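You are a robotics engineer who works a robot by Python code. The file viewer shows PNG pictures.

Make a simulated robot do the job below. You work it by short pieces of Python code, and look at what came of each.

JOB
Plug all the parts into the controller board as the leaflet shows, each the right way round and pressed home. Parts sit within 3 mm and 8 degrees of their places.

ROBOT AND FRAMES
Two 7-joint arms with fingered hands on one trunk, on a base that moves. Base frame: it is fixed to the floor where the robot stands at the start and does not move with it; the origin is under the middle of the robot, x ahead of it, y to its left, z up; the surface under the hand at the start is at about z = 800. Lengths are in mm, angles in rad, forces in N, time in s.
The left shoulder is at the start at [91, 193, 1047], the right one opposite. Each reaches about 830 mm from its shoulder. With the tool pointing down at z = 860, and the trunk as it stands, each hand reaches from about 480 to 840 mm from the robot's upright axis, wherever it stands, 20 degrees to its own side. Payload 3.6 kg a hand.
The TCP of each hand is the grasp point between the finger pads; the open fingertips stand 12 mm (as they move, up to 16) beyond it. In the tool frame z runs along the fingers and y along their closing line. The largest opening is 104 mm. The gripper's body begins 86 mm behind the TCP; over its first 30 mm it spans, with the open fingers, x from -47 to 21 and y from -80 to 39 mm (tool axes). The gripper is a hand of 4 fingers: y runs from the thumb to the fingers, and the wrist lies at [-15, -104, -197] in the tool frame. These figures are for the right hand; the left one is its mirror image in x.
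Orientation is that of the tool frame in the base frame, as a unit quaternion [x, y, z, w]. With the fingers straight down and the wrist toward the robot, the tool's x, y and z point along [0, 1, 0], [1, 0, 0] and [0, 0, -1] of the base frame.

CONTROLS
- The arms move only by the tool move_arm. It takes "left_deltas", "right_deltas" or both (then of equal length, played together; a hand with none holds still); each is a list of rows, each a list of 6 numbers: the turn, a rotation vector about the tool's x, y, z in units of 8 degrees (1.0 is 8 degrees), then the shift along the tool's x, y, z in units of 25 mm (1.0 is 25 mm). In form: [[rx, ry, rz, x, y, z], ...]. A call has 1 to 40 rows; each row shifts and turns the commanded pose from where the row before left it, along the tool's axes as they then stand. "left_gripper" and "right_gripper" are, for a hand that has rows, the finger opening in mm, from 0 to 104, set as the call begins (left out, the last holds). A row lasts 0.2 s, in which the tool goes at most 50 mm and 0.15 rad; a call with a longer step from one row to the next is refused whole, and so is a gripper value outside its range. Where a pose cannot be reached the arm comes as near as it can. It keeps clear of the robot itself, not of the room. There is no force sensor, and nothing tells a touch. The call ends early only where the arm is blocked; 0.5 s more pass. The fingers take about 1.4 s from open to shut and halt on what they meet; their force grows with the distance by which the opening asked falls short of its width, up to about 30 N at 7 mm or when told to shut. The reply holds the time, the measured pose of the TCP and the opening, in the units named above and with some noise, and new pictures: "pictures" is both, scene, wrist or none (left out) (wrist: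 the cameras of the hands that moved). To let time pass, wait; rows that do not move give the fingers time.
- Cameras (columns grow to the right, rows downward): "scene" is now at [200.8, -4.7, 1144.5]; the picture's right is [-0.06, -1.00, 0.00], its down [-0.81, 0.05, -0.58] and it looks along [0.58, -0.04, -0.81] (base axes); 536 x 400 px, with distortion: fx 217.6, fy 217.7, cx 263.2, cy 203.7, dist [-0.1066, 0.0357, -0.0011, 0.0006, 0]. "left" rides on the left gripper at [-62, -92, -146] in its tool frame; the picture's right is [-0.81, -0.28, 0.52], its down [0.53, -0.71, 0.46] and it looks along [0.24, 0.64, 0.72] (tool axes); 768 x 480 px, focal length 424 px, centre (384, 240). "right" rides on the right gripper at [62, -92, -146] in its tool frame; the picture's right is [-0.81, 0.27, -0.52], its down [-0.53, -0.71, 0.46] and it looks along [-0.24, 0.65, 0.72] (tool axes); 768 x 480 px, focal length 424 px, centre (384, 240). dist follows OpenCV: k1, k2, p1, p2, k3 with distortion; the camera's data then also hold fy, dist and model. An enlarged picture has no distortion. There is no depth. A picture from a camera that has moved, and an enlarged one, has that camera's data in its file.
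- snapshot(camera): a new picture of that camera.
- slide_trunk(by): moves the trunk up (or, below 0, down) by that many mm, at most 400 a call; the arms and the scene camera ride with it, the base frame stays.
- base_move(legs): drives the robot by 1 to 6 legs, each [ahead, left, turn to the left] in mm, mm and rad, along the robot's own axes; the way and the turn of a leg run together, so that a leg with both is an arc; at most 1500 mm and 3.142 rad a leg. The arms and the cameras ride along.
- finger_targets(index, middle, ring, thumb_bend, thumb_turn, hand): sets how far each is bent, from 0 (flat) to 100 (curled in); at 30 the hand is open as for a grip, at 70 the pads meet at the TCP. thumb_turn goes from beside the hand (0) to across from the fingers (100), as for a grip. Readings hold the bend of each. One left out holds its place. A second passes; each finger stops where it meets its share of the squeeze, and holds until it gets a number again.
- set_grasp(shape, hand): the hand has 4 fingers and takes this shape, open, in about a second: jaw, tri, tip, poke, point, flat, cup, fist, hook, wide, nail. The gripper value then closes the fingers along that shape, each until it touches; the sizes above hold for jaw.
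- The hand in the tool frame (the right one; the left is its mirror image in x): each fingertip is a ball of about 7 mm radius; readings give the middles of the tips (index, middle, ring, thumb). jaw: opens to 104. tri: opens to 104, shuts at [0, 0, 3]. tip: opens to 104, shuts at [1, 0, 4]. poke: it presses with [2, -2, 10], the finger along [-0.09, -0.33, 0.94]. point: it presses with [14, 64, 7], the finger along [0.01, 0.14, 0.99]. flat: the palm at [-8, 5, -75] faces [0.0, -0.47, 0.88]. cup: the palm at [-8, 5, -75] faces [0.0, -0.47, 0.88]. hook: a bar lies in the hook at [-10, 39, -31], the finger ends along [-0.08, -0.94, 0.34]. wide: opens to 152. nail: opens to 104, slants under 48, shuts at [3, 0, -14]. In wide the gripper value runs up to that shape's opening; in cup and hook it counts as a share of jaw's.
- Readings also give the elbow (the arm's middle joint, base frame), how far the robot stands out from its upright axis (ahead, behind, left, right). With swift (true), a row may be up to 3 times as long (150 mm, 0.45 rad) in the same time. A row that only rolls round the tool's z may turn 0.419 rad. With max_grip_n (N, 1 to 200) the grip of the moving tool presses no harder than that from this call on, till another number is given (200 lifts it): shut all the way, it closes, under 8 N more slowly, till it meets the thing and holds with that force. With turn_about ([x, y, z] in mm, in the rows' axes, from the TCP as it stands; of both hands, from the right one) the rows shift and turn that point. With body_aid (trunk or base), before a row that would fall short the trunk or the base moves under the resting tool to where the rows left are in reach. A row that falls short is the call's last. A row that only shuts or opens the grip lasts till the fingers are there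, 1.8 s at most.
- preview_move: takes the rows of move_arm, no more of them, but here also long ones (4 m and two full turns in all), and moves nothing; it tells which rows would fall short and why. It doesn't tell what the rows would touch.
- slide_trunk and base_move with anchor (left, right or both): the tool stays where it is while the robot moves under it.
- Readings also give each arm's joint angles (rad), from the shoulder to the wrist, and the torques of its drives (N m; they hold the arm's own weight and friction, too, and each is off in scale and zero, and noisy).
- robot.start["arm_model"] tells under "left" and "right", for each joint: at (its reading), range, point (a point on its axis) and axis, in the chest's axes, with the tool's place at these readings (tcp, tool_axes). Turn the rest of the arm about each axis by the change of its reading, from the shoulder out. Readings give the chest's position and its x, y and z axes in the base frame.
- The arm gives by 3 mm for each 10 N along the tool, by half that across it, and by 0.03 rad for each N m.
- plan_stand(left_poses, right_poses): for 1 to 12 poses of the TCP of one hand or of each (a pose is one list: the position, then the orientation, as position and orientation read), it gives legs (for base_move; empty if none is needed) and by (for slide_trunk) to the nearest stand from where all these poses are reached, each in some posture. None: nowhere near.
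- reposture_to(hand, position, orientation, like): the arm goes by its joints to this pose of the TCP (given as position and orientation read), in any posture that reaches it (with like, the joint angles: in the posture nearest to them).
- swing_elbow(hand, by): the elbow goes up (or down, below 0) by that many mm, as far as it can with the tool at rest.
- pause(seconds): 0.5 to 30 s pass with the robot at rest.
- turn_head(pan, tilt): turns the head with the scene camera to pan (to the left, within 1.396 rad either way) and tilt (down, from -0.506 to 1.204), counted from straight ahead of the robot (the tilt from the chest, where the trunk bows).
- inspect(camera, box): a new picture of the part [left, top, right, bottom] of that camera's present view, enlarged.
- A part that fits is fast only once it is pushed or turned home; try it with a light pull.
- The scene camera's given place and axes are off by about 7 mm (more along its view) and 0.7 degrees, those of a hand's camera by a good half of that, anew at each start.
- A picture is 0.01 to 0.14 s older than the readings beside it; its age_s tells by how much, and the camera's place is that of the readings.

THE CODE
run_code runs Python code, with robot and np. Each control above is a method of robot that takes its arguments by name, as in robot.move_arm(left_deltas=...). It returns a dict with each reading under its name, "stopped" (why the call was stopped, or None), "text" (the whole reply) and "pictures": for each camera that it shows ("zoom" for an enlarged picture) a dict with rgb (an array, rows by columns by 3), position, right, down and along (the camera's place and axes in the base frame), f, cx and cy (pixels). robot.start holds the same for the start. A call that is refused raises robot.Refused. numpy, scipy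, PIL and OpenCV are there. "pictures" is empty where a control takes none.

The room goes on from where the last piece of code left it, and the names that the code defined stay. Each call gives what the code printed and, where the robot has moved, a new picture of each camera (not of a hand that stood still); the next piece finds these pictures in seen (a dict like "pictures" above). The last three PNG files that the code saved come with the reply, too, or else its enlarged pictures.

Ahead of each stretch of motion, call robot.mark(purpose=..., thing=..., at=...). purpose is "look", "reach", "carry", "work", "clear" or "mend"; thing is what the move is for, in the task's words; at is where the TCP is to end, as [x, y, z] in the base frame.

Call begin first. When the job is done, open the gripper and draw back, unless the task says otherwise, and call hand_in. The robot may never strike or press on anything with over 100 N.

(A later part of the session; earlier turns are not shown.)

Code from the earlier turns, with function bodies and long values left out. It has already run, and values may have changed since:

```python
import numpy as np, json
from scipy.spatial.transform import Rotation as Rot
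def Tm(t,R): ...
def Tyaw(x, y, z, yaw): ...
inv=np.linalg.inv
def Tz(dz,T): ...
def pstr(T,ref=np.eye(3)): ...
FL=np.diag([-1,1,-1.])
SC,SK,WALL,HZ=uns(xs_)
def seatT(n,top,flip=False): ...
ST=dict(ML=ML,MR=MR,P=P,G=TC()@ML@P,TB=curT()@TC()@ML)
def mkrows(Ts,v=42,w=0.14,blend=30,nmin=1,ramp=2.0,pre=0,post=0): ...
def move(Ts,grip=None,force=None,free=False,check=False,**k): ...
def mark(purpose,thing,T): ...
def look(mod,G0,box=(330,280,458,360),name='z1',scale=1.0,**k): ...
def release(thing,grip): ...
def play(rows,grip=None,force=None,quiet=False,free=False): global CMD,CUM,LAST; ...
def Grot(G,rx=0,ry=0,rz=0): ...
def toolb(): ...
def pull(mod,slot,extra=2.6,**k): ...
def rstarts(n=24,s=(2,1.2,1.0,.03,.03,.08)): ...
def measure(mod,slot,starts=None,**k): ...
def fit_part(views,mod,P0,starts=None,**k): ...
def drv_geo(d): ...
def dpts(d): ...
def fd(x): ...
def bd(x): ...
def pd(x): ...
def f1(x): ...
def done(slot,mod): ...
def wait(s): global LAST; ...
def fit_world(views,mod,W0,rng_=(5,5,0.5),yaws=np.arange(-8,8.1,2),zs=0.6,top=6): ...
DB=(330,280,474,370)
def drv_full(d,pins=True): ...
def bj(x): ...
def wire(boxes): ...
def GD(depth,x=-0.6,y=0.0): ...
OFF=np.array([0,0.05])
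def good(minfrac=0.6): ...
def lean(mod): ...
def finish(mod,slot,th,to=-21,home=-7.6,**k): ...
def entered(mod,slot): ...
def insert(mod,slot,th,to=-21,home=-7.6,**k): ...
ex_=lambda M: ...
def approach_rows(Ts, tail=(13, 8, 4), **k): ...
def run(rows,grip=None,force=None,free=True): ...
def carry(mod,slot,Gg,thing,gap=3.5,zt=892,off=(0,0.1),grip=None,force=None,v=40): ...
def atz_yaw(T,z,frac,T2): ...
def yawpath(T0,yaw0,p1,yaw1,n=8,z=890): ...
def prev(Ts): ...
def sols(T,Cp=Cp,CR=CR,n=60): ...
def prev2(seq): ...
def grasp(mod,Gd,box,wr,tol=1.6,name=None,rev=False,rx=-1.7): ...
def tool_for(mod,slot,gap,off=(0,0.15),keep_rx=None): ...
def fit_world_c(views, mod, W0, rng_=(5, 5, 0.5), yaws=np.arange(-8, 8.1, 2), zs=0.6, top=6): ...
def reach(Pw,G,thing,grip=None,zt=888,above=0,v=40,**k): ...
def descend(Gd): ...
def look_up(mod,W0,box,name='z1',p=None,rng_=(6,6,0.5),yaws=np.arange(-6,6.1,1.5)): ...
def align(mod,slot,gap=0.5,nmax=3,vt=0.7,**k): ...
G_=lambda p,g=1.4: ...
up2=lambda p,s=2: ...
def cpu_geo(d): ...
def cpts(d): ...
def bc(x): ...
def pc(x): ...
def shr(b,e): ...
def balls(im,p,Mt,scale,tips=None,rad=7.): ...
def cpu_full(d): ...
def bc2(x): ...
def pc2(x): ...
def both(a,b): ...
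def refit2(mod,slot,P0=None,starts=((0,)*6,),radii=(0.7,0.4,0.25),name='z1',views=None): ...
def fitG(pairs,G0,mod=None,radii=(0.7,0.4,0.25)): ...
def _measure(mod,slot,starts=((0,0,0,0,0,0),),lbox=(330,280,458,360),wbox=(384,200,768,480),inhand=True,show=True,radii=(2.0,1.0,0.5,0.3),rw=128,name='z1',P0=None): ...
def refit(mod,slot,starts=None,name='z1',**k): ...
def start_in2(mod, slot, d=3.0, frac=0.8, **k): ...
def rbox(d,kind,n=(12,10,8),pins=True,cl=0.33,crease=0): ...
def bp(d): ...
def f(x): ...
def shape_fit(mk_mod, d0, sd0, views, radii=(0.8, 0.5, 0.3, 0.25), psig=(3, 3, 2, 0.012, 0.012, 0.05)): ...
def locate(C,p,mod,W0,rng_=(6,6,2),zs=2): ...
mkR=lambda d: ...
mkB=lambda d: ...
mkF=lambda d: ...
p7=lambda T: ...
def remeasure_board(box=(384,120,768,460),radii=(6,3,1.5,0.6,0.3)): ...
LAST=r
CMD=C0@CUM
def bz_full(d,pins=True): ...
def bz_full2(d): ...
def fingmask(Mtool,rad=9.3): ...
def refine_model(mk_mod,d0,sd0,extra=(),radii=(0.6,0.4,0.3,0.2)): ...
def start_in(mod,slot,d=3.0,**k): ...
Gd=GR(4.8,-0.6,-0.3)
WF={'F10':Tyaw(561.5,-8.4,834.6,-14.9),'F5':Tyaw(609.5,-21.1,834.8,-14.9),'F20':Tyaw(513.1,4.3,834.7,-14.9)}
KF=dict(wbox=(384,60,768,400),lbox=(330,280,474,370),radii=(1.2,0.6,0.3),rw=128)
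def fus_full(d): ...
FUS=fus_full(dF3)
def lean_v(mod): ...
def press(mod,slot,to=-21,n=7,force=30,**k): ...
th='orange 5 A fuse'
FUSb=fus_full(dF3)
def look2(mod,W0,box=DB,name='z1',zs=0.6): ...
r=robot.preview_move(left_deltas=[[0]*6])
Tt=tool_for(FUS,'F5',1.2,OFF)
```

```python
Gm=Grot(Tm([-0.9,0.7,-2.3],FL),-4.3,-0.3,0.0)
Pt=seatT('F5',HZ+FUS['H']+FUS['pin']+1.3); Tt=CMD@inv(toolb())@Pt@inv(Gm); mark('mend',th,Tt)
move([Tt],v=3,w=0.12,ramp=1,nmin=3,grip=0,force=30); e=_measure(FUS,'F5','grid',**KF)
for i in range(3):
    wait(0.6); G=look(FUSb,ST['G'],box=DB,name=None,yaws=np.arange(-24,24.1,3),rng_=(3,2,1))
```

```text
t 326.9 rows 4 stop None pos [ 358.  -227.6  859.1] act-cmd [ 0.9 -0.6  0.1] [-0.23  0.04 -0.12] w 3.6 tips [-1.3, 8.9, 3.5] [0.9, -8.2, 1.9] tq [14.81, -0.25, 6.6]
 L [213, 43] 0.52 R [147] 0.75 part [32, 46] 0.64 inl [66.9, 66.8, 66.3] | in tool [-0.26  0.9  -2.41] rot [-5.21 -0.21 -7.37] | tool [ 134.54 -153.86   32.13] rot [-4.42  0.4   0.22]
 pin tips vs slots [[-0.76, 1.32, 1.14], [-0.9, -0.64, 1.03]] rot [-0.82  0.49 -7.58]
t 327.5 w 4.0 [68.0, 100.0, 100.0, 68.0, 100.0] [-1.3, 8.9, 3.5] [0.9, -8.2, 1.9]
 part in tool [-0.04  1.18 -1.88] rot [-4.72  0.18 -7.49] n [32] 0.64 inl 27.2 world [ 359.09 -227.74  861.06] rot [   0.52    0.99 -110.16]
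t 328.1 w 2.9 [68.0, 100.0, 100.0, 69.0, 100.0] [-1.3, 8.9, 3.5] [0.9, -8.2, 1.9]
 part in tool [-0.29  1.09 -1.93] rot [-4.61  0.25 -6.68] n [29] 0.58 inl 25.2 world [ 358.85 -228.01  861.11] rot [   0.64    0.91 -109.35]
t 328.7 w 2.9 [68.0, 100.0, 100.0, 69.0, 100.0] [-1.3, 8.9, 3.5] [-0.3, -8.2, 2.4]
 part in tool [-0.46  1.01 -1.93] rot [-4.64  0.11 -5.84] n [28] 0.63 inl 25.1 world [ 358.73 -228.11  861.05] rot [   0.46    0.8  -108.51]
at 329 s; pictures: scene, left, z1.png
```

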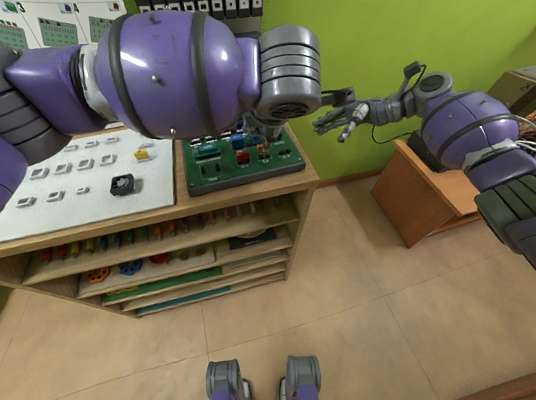

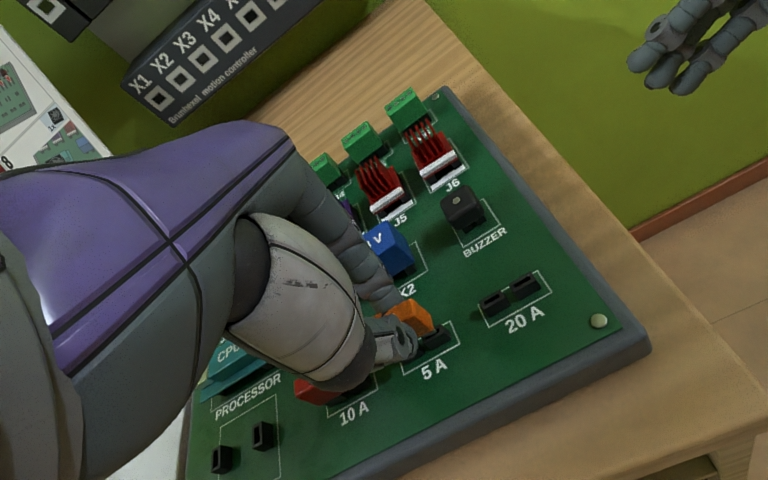

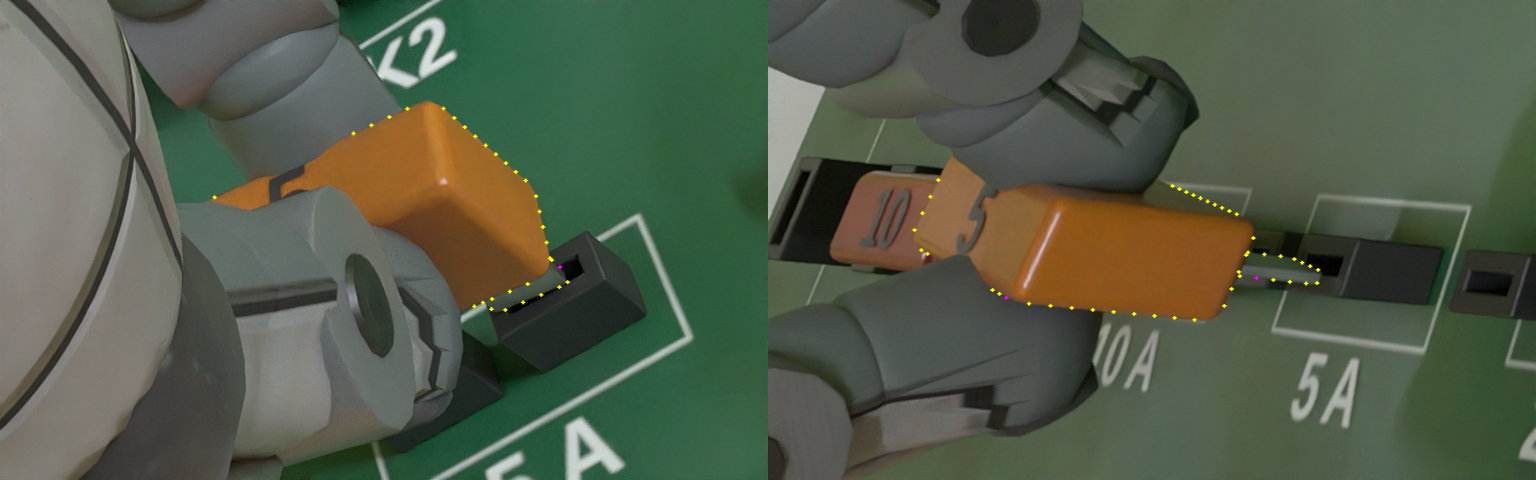

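```python
e=_measure(FUS,'F5',rstarts(4,(.5,.5,.5,.02,.02,.04)),**KF,show=False)
def line_and_start(mod,slot,d=2.5,dyaw=0.,g0=0.5,off=OFF,nr=2,**k):
    e=ST['e']; gp=e[:,2].mean(); ST['z0']=toolb()[2,3]-gp; ST['cz']=-d
    Pt=seatT(slot,HZ+mod['H']+mod['pin']+g0)@Tm([0,0,0],Rot.from_euler('z',dyaw,degrees=True).as_matrix()); Pt[:2,3]+=off
    Tb=toolb(); T1=CMD@inv(Tb)@Pt@inv(ST['P'])@Tb; Rb=(Pt@inv(ST['P'])@Tb)[:3,:3]
    rows=mkrows([T1],v=3,w=0.12,ramp=1,nmin=nr)+[np.r_[0,0,0,Rb.T@np.r_[0,0,-(g0+d)*b]/25].tolist() for b in (0.45,0.55)]
    play(rows); return measure(mod,slot,**k)
mark('work',th+' into 5 A',Tz(-9,CMD)); e=line_and_start(FUS,'F5',dyaw=-1.0,off=OFF+[0,-0.1],**KF); print(entered(FUS,'F5'))
```

```text
L [217, 40] 0.55 R [138] 0.73 part [30, 48] 0.72 inl [67.2, 66.5, 35.8] | in tool [-0.55  0.89 -2.22] rot [-4.72  0.04 -6.37] | tool [ 134.41 -153.59   32.03] rot [-4.51  0.41  0.16]
 pin tips vs slots [[-0.7, 1.71, 0.89], [-0.8, 0.02, 0.71]] rot [-0.24  0.71 -6.5 ]
t 329.7 rows 4 stop None pos [ 357.4 -227.4  858.4] act-cmd [ 1.4 -0.1  2.7] [-0.22 -0.19 -0.13] w 3.0 tips [-1.3, 8.9, 3.5] [-1.9, -7.8, 1.5] tq [12.55, -1.72, 5.36]
 L [213, 41] 0.51 R [135] 0.77 part [22, 24] 1.18 inl [29.7, 22.6, 21.7] | in tool [-1.73  0.59 -2.67] rot [-7.41  0.76  1.7 ] | tool [ 134.68 -154.58   31.26] rot [-4.92 -0.17 -5.4 ]
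 pin tips vs slots [[1.0, -2.28, 0.54], [0.89, -0.45, 0.45]] rot [-2.53  0.16  7.1 ]
 part [29, 48] 0.73 inl [59.2, 59.1, 59.1, 58.9] | in tool [-1.47  0.35 -2.48] rot [-1.98  0.1   2.  ]
 pin tips vs slots [[0.81, -0.13, 0.23], [0.69, 1.78, 0.35]] rot [ 2.93 -0.26  7.39]
False
at 330 s; pictures: scene, left, z1.png
```

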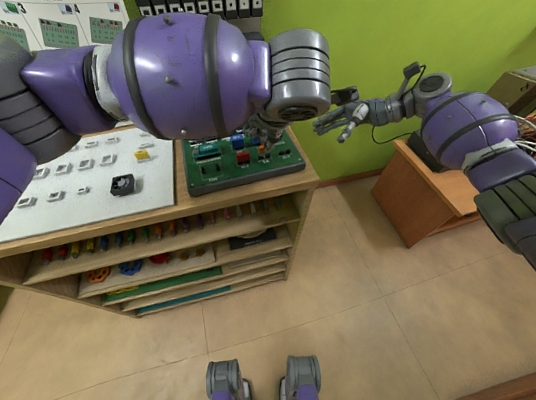

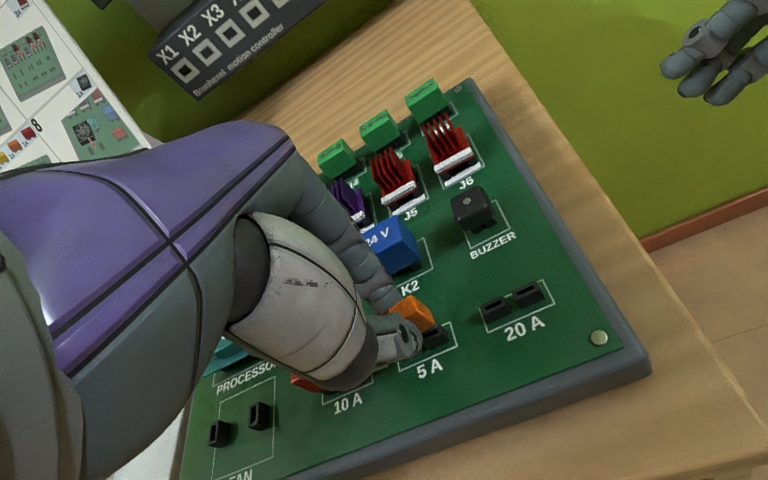

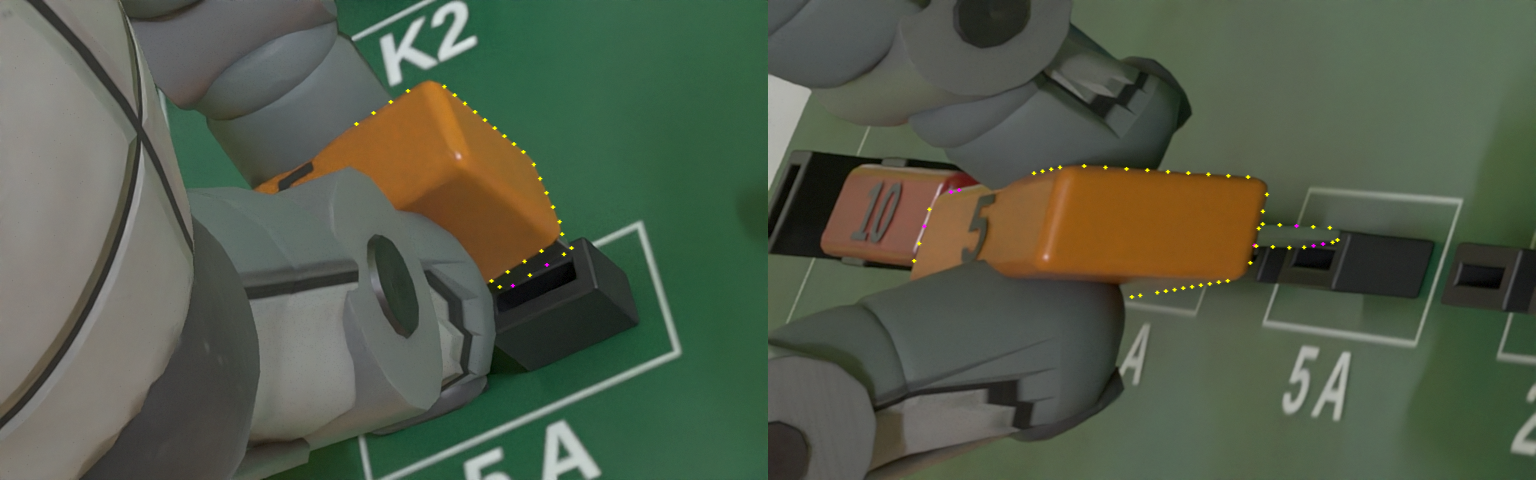

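```python
Tb=toolb(); Pn=ST['P']; piv=(Pn@[0,0,-FUS['H']-FUS['pin'],1])[:3]
D=Tm(piv+[-0.8,-0.1,1.0],Rot.from_euler('z',-7.4,degrees=True).as_matrix())@Tm(-piv,np.eye(3))
move([CMD@inv(Tb)@D@Tb],v=3,w=0.07,ramp=1,nmin=3); ST['cz']+=1.0
e=_measure(FUS,'F5','grid',**KF); print(entered(FUS,'F5'))
```

```text
t 330.6 rows 3 stop None pos [ 357.7 -226.2  857.9] act-cmd [1.4 0.1 1.2] [ 0.1   0.13 -0.21] w 3.0 tips [-1.3, 8.9, 3.5] [-1.9, -7.8, 1.5] tq [13.65, 0.51, 5.79]
 L [209, 36] 0.59 R [139] 0.79 part [30, 47] 0.77 inl [67.9, 62.8, 62.3] | in tool [-1.67  0.27 -2.46] rot [-2.38 -1.32  3.23] | tool [ 133.97 -154.79   31.27] rot [-4.49 -0.17  1.93]
 pin tips vs slots [[0.93, -0.17, 0.04], [0.92, 0.14, 0.46]] rot [ 2.08 -1.57  1.24]
False
at 331 s; pictures: scene, left, z1.png
```

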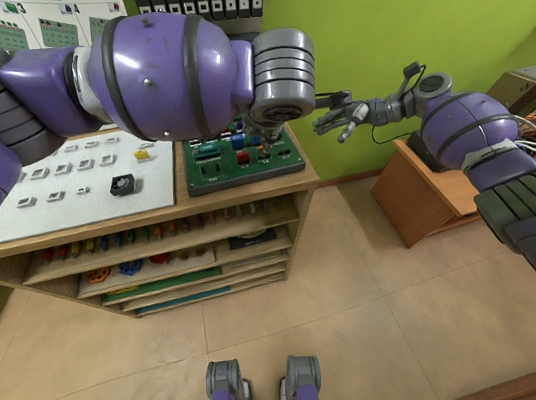

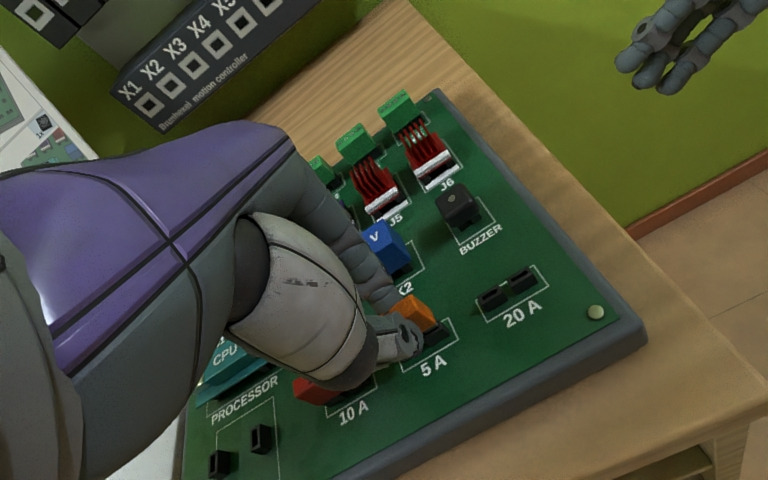

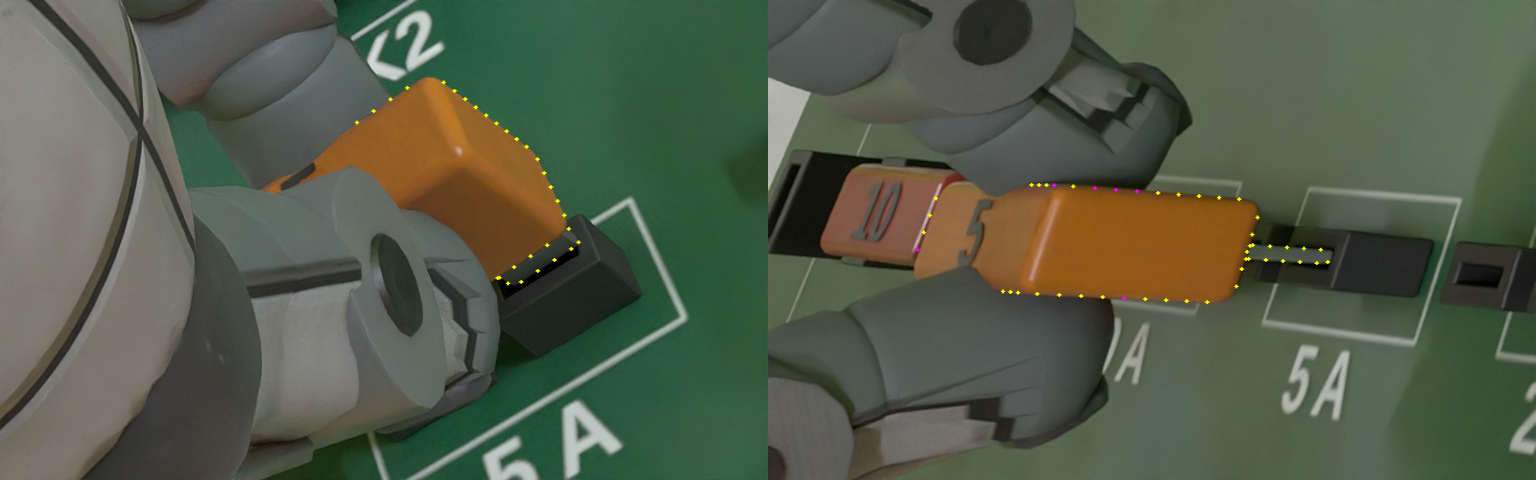

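```python
move([tool_for(FUS,'F5',0.25+1.5,OFF+[0,0.1])],v=3,w=0.07,ramp=1,nmin=2); e=measure(FUS,'F5',**KF)
dv=e[:,:2]-OFF
if np.abs(dv[:,0]).max()<0.5 and np.abs(dv[:,1]).max()<0.6:
    e=start_in(FUS,'F5',**KF); print(entered(FUS,'F5'))
```

```text
t 331.3 rows 2 stop None pos [ 359.  -227.5  858.1] act-cmd [ 1.6 -1.2 -0.1] [-0.09  0.09  0.28] w 3.0 tips [-1.3, 8.9, 3.5] [-1.9, -7.8, 1.5] tq [14.88, -0.21, 6.08]
 L [212, 39] 0.53 R [137] 0.81 part [25, 44] 0.92 inl [58.6, 54.1, 53.7] | in tool [-1.67  0.2  -2.62] rot [-2.38 -1.23  3.79] | tool [ 134.12 -153.99   30.86] rot [-2.52  1.04  2.94]
 pin tips vs slots [[0.53, -0.2, -0.09], [0.52, 0.02, -0.04]] rot [ 0.15 -0.21  0.84]
 part [25, 44] 0.92 inl [58.5, 58.4, 57.9, 54.0] | in tool [-1.66  0.2  -2.62] rot [-2.38 -1.23  3.8 ]
 pin tips vs slots [[0.53, -0.21, -0.09], [0.52, 0.01, -0.04]] rot [ 0.14 -0.21  0.86]
Traceback (most recent call last):
  File "code169", line 1, in <module>
    move([tool_for(FUS,'F5',0.25+1.5,OFF+[0,0.1])],v=3,w=0.07,ramp=1,nmin=2); e=measure(FUS,'F5',**KF)
                                                                                ~~~~~~~^^^^^^^^^^^^^^^
  File "code57", line 6, in measure
    refit(mod,slot,name=k.get('name','z1')); assert good(0.55),'bad fit'
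                                                    ~~~~^^^^^^
AssertionError: bad fit
at 331 s; pictures: scene, z1.png
```

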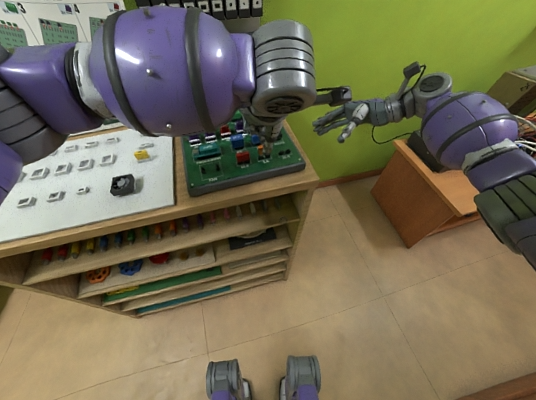

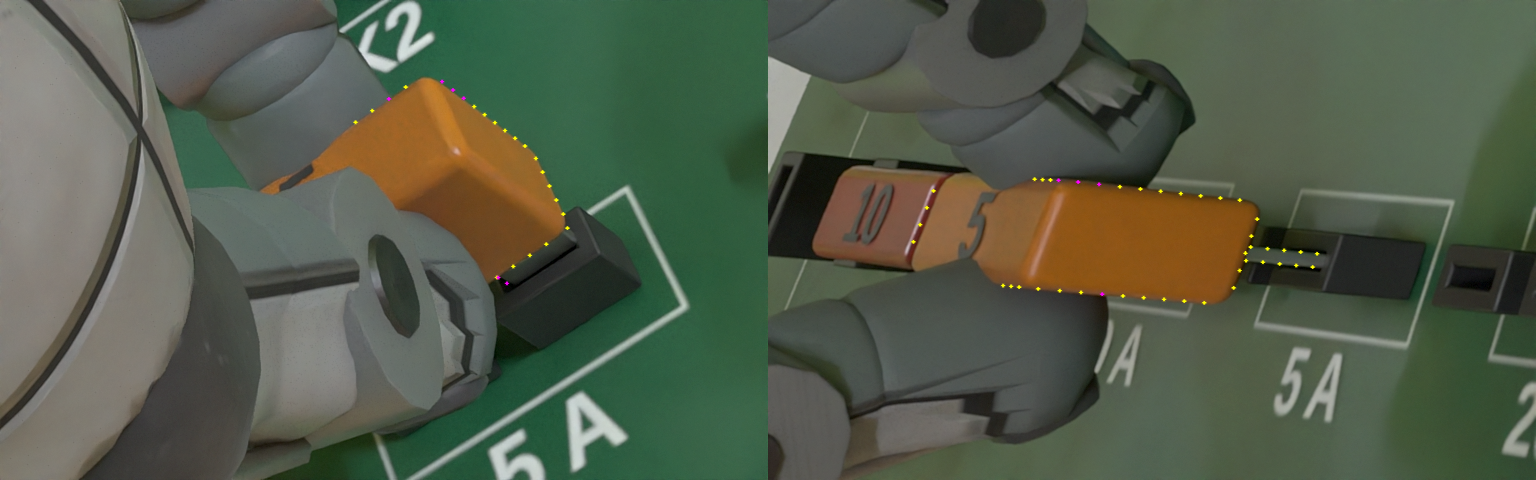

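```python
def good(minfrac=0.6): return ST['inf']['scores'][0]>minfrac*sum(ST['inf']['n']) and ST['inf']['rms']<1.05
e=ST['e']; ST['z0']=toolb()[2,3]-e[:,2].mean(); ST['cz']=-3.0; Rb=toolb()[:3,:3]
play([np.r_[0,0,0,Rb.T@np.array(d)/25].tolist() for d in ([-0.65,0,-0.3],[0,0,-1.2],[0,0,-1.4])]); e=measure(FUS,'F5',**KF); print(entered(FUS,'F5'))
```

```text
t 332.2 rows 3 stop None pos [ 358.  -226.7  856.6] act-cmd [ 0.5 -1.1  1.3] [-0.18 -0.04  0.21] w 3.0 tips [-1.3, 8.9, 3.5] [-1.9, -7.8, 1.5] tq [13.65, 0.22, 5.46]
 L [212, 41] 0.57 R [139] 0.75 part [24, 38] 0.83 inl [54.0, 49.4, 49.2] | in tool [-1.5   0.31 -2.41] rot [-2.04 -1.65  3.49] | tool [ 133.5  -154.21   30.41] rot [-2.58  1.08  2.91]
 pin tips vs slots [[-0.08, -0.09, -0.79], [-0.08, 0.05, -0.63]] rot [ 0.54 -0.6   0.56]
False
at 332 s; pictures: scene, z1.png
```

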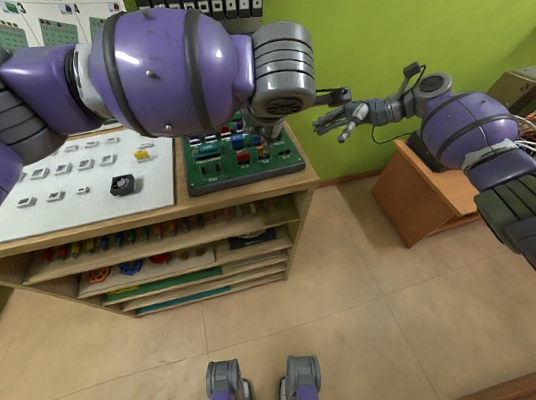

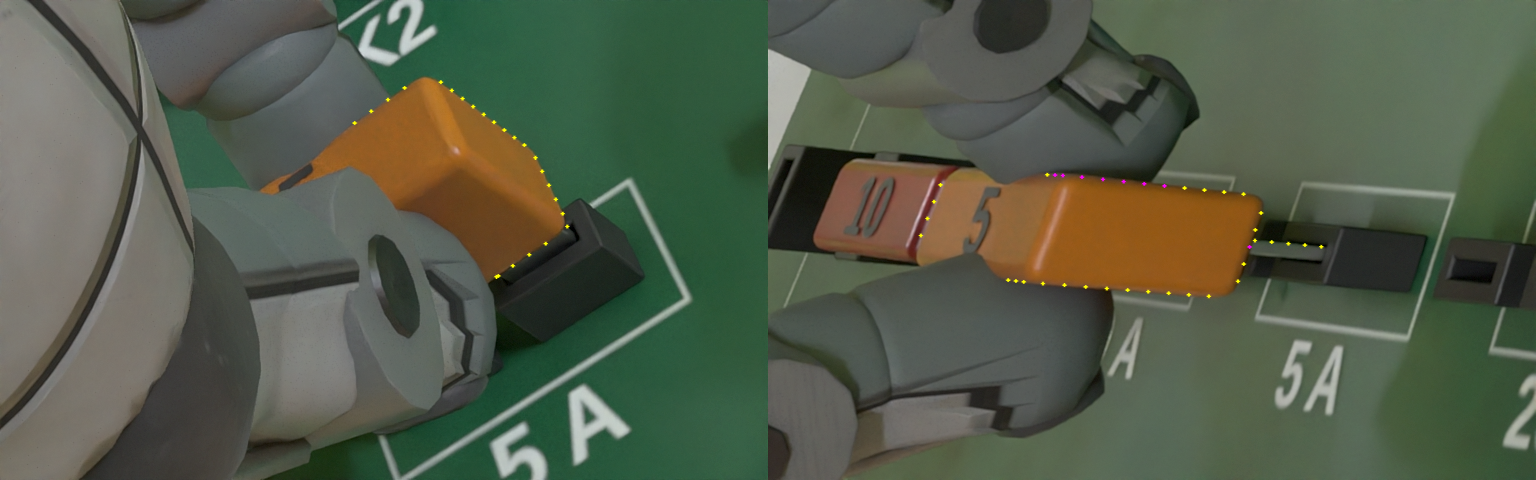

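```python
e=press(FUS,'F5',to=-21,**KF)
if e[:,2].max()<-7.35: e=pull(FUS,'F5',**KF)
```

```text
t 333.9 rows 7 stop None pos [ 358.6 -226.7  848.6] act-cmd [ 1.  -1.  11.3] [-0.64 -0.23  0.29] w 3.3 tips [-1.3, 8.9, 3.5] [-1.2, -8.6, 1.7] tq [3.82, 0.84, -1.45]
 L [187, 27] 0.55 R [110] 0.8 part [23, 37] 0.81 inl [53.1, 53.0, 53.0] | in tool [-1.12  0.37 -3.71] rot [-3.26 -0.72  3.32] | tool [ 134.38 -153.89   22.21] rot [-3.01  0.66  2.89]
 pin tips vs slots [[0.18, -0.11, -7.61], [0.18, -0.0, -7.59]] rot [-0.25 -0.06  0.43]
 deflection 12.3
t 334.7 rows 3 stop None pos [ 358.  -226.8  849.6] act-cmd [ 0.3 -0.9 -2.6] [-0.05  0.24  0.23] w 3.5 tips [-1.3, 8.9, 3.5] [-2.2, -8.2, 2.5] tq [17.16, 1.21, 7.51]
 L [185, 24] 0.49 R [114] 0.88 part [20, 34] 0.9 inl [45.6, 38.6, 27.2] | in tool [-1.37  0.65 -2.29] rot [-2.99 -1.31  2.95] | tool [ 134.03 -154.06   23.73] rot [-2.42  1.15  2.91]
 pin tips vs slots [[0.14, -0.01, -7.52], [0.14, -0.0, -7.48]] rot [-0.57 -0.15  0.05]
 pull: deflection -1.1 part rose 0.1
at 335 s; pictures: scene, left, z1.png
```

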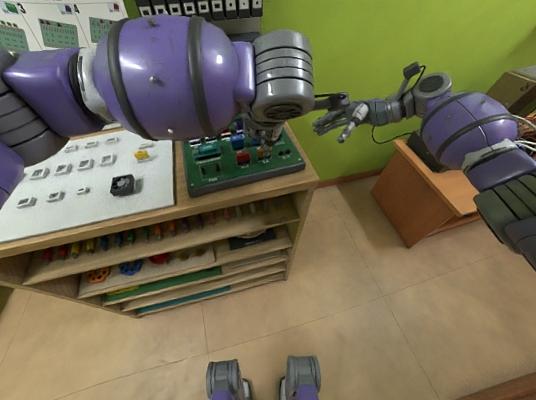

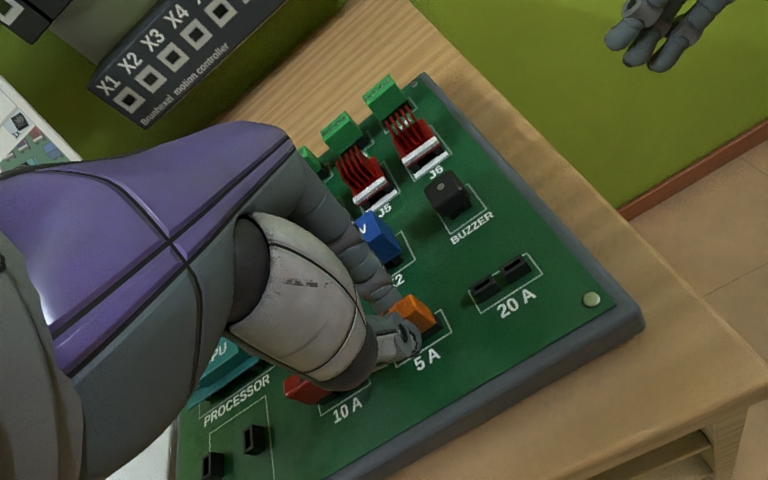

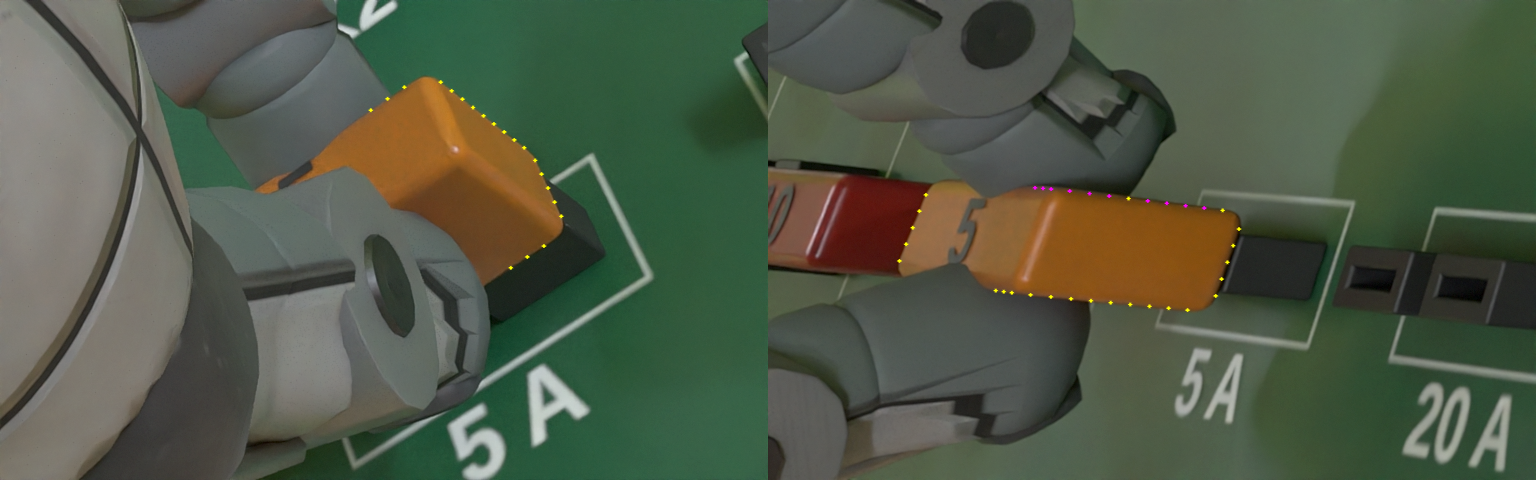

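```python
done('F5',FUS); release(th,23); th='yellow 20 A fuse'
WF['F20']=Tyaw(512.6,4.6,834.8,-14.9)
reach(WF['F20'],Gd,th,zt=888)
G=look2(FUSb,WF['F20'])
```

```text
t 339.4 rows 14 stop None pos [513.9   4.  832.9] act-cmd [ 0.9 -1.1 -0.9] [ 0.09 -0.13 -0.19] w 26.8 tips [0.0, 18.8, 4.3] [-0.2, -20.5, 3.2] tq [12.5, 0.35, 6.91]
 part in tool [-0.6  -1.35 -2.79] rot [-0.53 -0.04  0.18] n [36] 0.5 inl 35.1 world [512.45   3.8  835.69] rot [  -0.23    0.45 -104.91]
at 339 s; pictures: scene, left, z1.png
```

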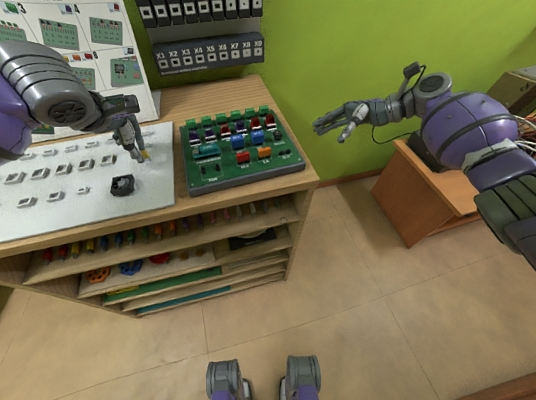

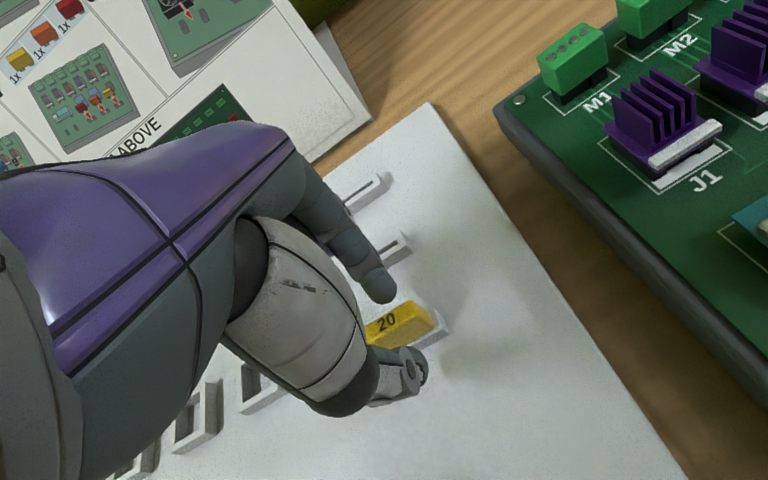

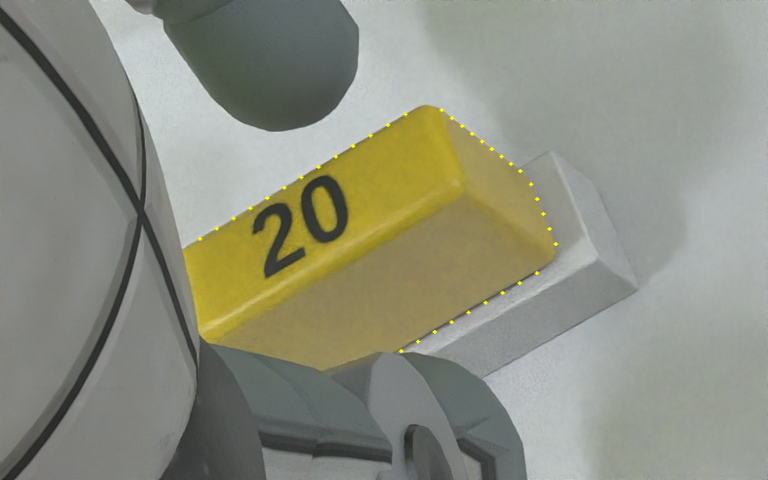

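```python
ST['G'][:3,3]=[-0.4,-0.9,-2.1]
Gg=grasp(FUSb,Gd,DB,(4.5,10),tol=1.6,name='z2'); Gn=ST['G']
rx_=np.degrees(Rot.from_matrix(FL.T@Gn[:3,:3]).as_rotvec()[0])
Gg=Grot(Tm([Gn[0,3]-0.8,0.7,Gn[2,3]-0.4],FL),np.clip(rx_-2.2,-5,0),0,1.5); print(pstr(Gg,FL))
carry(FUS,'F20',Gg,th,gap=2.8,grip=0,force=30,zt=890,off=(0.6,0))
KF['wbox']=(200,140,744,480)
e=_measure(FUS,'F20','grid',**KF)
```

```text
t 341.3 rows 1 stop None pos [513.9   3.8 833.4] act-cmd [ 0.6 -1.  -0.2] [ 0.06 -0.16 -0.17] w 7.7 tips [-1.6, 8.9, 4.0] [0.6, -10.2, 2.0] tq [12.1, 0.57, 6.82]
 part in tool [ 0.45  0.08 -0.95] rot [-1.82 -0.   -3.15] n [32] 0.52 inl 30.6 world [514.06   4.23 834.32] rot [  -1.1     1.62 -108.26]
[-0.35  0.7  -1.35] rot [-4.02  0.    1.5 ]
t 344.5 rows 14 stop None pos [ 351.  -272.5  860.4] act-cmd [ 2.8  0.  -1. ] [ 0.02  0.23 -0.24] w 6.1 tips [-1.0, 7.8, 2.4] [0.6, -7.5, 1.6] tq [15.74, -0.62, 6.56]
 L [100, 47] 0.65 R [74] 0.84 part [29, 44] 0.56 inl [65.2, 65.2, 65.2] | in tool [ 0.07  0.61 -1.94] rot [-4.21  0.09 -4.26] | tool [ 180.14 -152.17   33.66] rot [-3.81 -0.24  1.69]
 pin tips vs slots [[-0.96, 2.72, 2.13], [-1.04, 1.18, 2.12]] rot [-0.39  0.06 -5.96]
at 345 s; pictures: scene, left, z2.png, z1.png
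```

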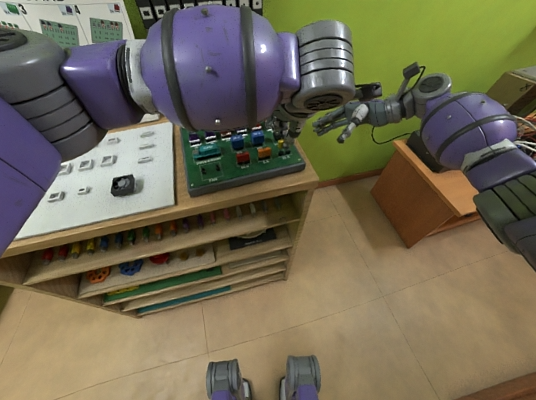

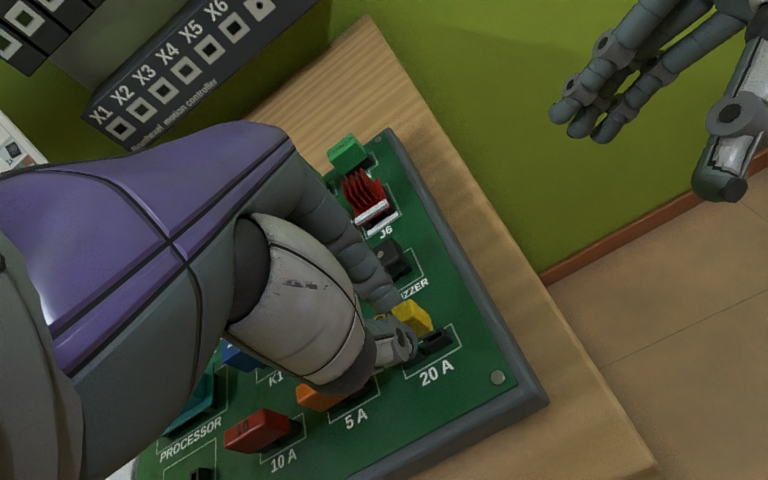

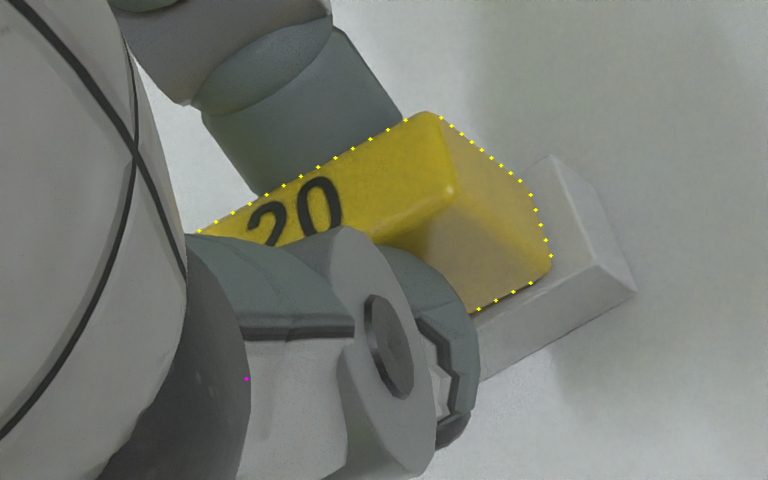

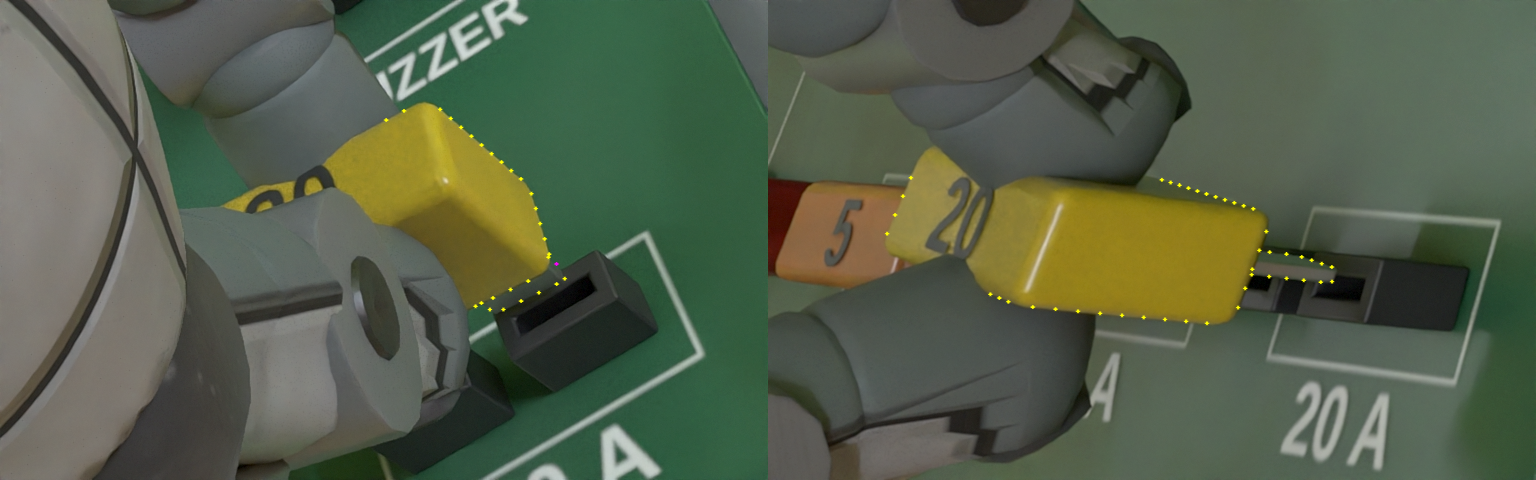

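```python
for i in range(2):
    wait(0.7); G=look(FUSb,ST['G'],box=DB,name=None,yaws=np.arange(-24,24.1,3),rng_=(3,2,1))
e=_measure(FUS,'F20','grid',**KF)
```

```text
t 345.2 w 6.1 [69.0, 100.0, 100.0, 68.0, 100.0] [-1.0, 7.8, 2.4] [0.6, -7.5, 1.6]
 part in tool [ 0.12  0.67 -1.71] rot [-3.93  0.26 -3.9 ] n [29] 0.51 inl 25.3 world [ 351.55 -272.61  862.22] rot [   0.28    0.41 -108.23]
t 345.9 w 6.1 [69.0, 100.0, 100.0, 68.0, 100.0] [-1.0, 7.8, 2.4] [0.6, -7.5, 1.6]
 part in tool [ 0.03  0.49 -1.95] rot [-3.85  0.36 -3.74] n [28] 0.34 inl 25.6 world [ 351.4  -272.59  862.49] rot [   0.41    0.41 -108.06]
 L [101, 48] 0.58 R [75] 0.85 part [29, 44] 0.54 inl [65.3, 65.2, 65.2] | in tool [ 0.05  0.61 -1.95] rot [-4.25  0.18 -4.29] | tool [ 180.2  -152.12   33.96] rot [-3.84 -0.28  1.7 ]
 pin tips vs slots [[-0.9, 2.77, 2.44], [-0.99, 1.22, 2.42]] rot [-0.39  0.11 -5.99]
at 346 s; pictures: scene, z1.png
```

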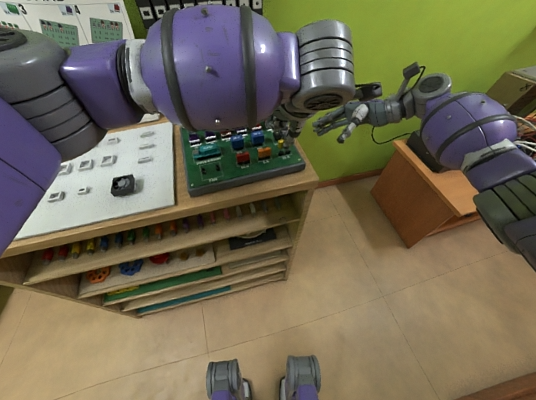

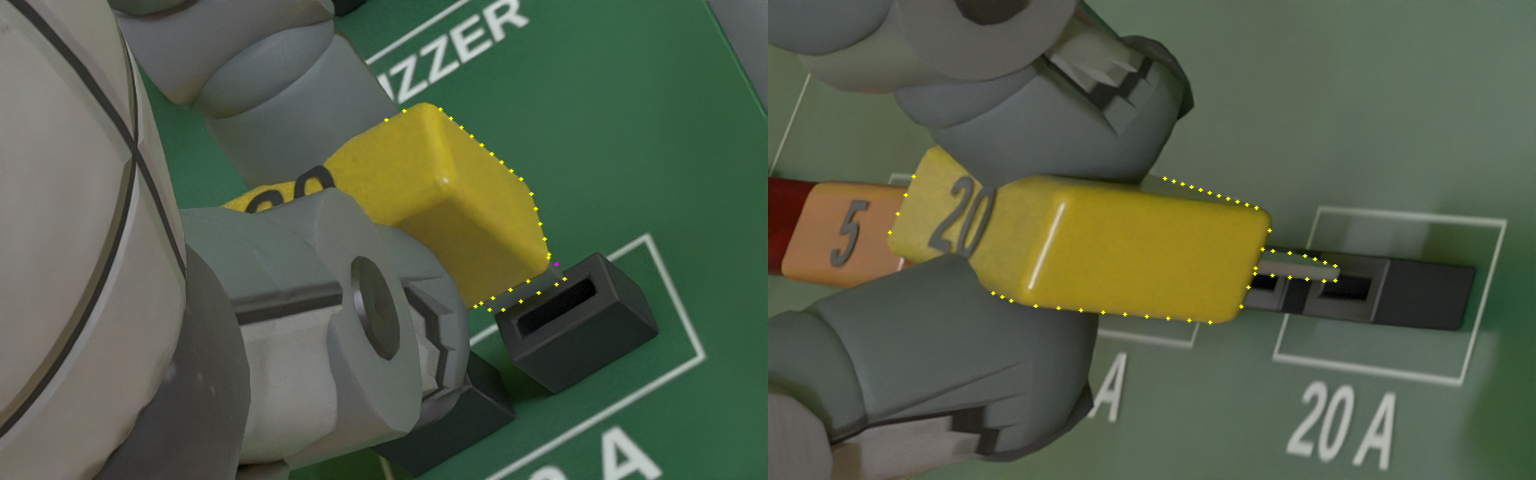

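```python
ok=align(FUS,'F20',gap=0.4,vt=0.55,nmax=2,**KF); print(ok)
if ok:
    mark('work',th+' into 20 A',Tz(-9,CMD)); e=start_in(FUS,'F20',**KF); print(entered(FUS,'F20'))
```

```text
t 346.8 rows 3 stop None pos [ 347.7 -273.8  860.7] act-cmd [ 0.6 -1.   1.2] [ 0.15 -0.13 -0.1 ] w 6.1 tips [-1.0, 7.8, 2.4] [0.6, -7.5, 1.6] tq [15.3, -0.38, 6.16]
 L [94, 48] 0.55 R [73] 0.81 part [29, 43] 0.95 inl [58.0, 53.9, 53.8] | in tool [ 0.09  0.66 -1.86] rot [-4.4   0.03 -4.26] | tool [ 181.27 -153.55   33.23] rot [-4.45  0.12 -4.41]
 pin tips vs slots [[0.04, 0.77, 1.64], [0.04, 0.81, 1.6]] rot [0.05 0.14 0.15]
t 347.4 rows 2 stop None pos [ 347.4 -272.9  859.7] act-cmd [ 0.8 -0.2  1.4] [-0.25  0.07 -0.02] w 6.1 tips [-1.0, 7.8, 2.4] [0.6, -7.5, 1.6] tq [14.84, 0.18, 6.46]
 L [90, 42] 0.62 R [81] 0.71 part [29, 43] 0.78 inl [63.3, 59.1, 58.5] | in tool [-0.12  0.64 -1.85] rot [-4.    0.36 -4.16] | tool [ 180.85 -154.46   32.6 ] rot [-4.34 -0.37 -4.4 ]
 pin tips vs slots [[-0.14, -0.02, 0.98], [-0.14, 0.05, 0.98]] rot [ 0.35 -0.    0.24]
True
t 348.3 rows 3 stop None pos [ 346.8 -273.7  856.9] act-cmd [ 0.5 -1.1  2.5] [-0.21 -0.03 -0.15] w 6.1 tips [-1.1, 8.8, 3.5] [0.6, -7.5, 1.6] tq [12.59, -0.52, 4.97]
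 L [75, 34] 0.69 R [65] 0.7 part [23, 38] 0.9 inl [52.3, 50.2, 44.4] | in tool [-0.09  0.69 -2.04] rot [-2.77  0.57 -4.08] | tool [ 181.31 -155.18   30.25] rot [-4.42 -0.46 -4.39]
 pin tips vs slots [[0.22, -0.15, -1.15], [0.22, -0.06, -1.19]] rot [1.64 0.16 0.32]
True
at 348 s; pictures: scene, left, z1.png
```

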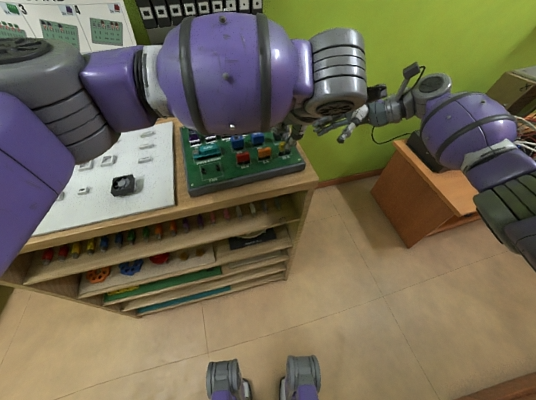

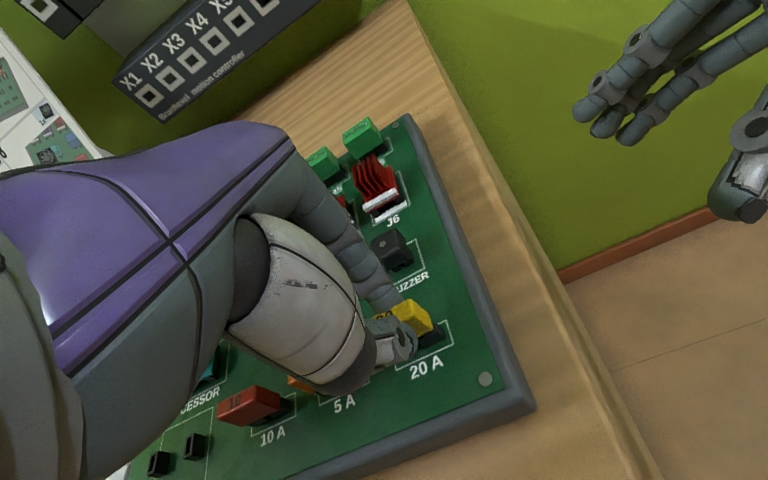

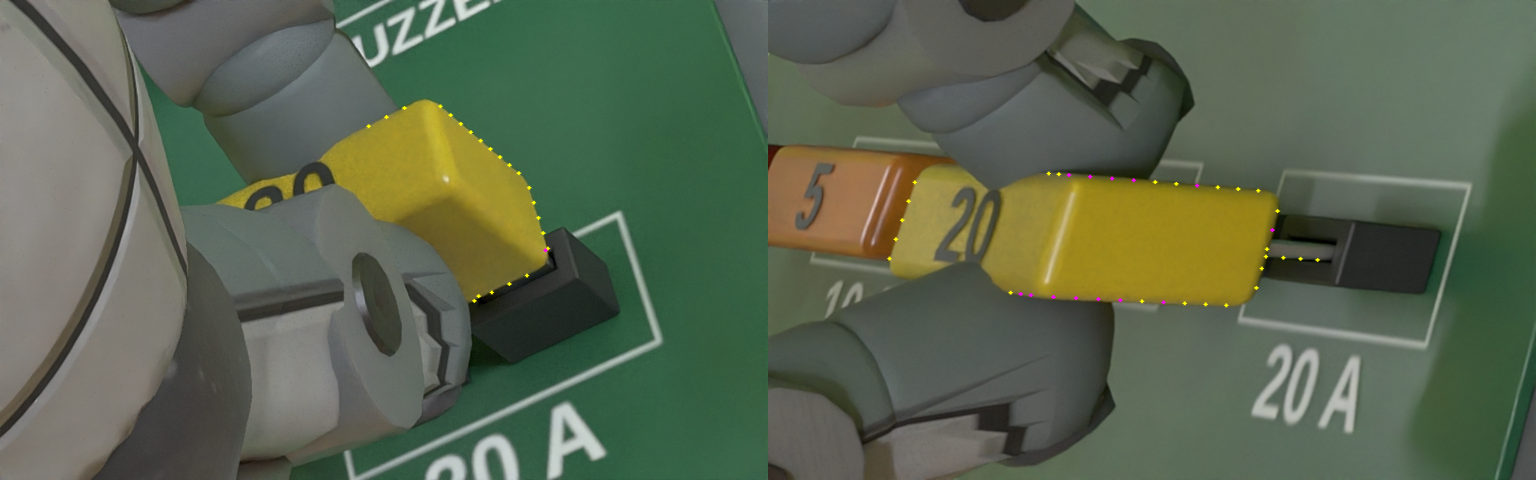

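```python
e=press(FUS,'F20',to=-21,**KF)
if e[:,2].max()<-7.35: e=pull(FUS,'F20',**KF)
```

```text
t 349.9 rows 7 stop None pos [ 347.3 -274.   848.8] act-cmd [ 0.4 -1.4 12.5] [-0.7  -0.39  0.15] w 6.1 tips [-1.1, 8.8, 3.5] [-0.1, -8.1, 1.3] tq [2.37, -1.02, -1.57]
 L [58, 15] 0.48 R [41] 0.59 part [21, 36] 0.73 inl [51.5, 51.5, 51.4] | in tool [ 0.33  1.38 -3.48] rot [-4.64  0.89 -4.57] | tool [ 181.57 -154.95   22.3 ] rot [-4.86 -0.83 -4.52]
 pin tips vs slots [[0.02, 0.02, -7.63], [0.02, 0.01, -7.65]] rot [ 0.22  0.07 -0.05]
 deflection 11.7
t 350.7 rows 3 stop None pos [ 347.6 -272.9  850. ] act-cmd [ 0.7 -0.1 -0.6] [-0.09  0.07  0.04] w 5.9 tips [-1.1, 8.8, 3.5] [-0.4, -7.6, 2.3] tq [15.41, -0.4, 6.55]
 L [53, 15] 0.23 R [39] 0.61 part [20, 33] 0.78 inl [47.2, 47.2, 40.0] | in tool [ 0.18  1.17 -2.39] rot [-4.09  0.09 -4.65] | tool [ 181.33 -154.86   23.44] rot [-4.4  -0.2  -4.46]
 pin tips vs slots [[0.06, 0.07, -7.61], [0.06, 0.03, -7.59]] rot [ 0.32 -0.09 -0.19]
 pull: deflection -1.5 part rose 0.04
at 351 s; pictures: scene, left, z1.png
```

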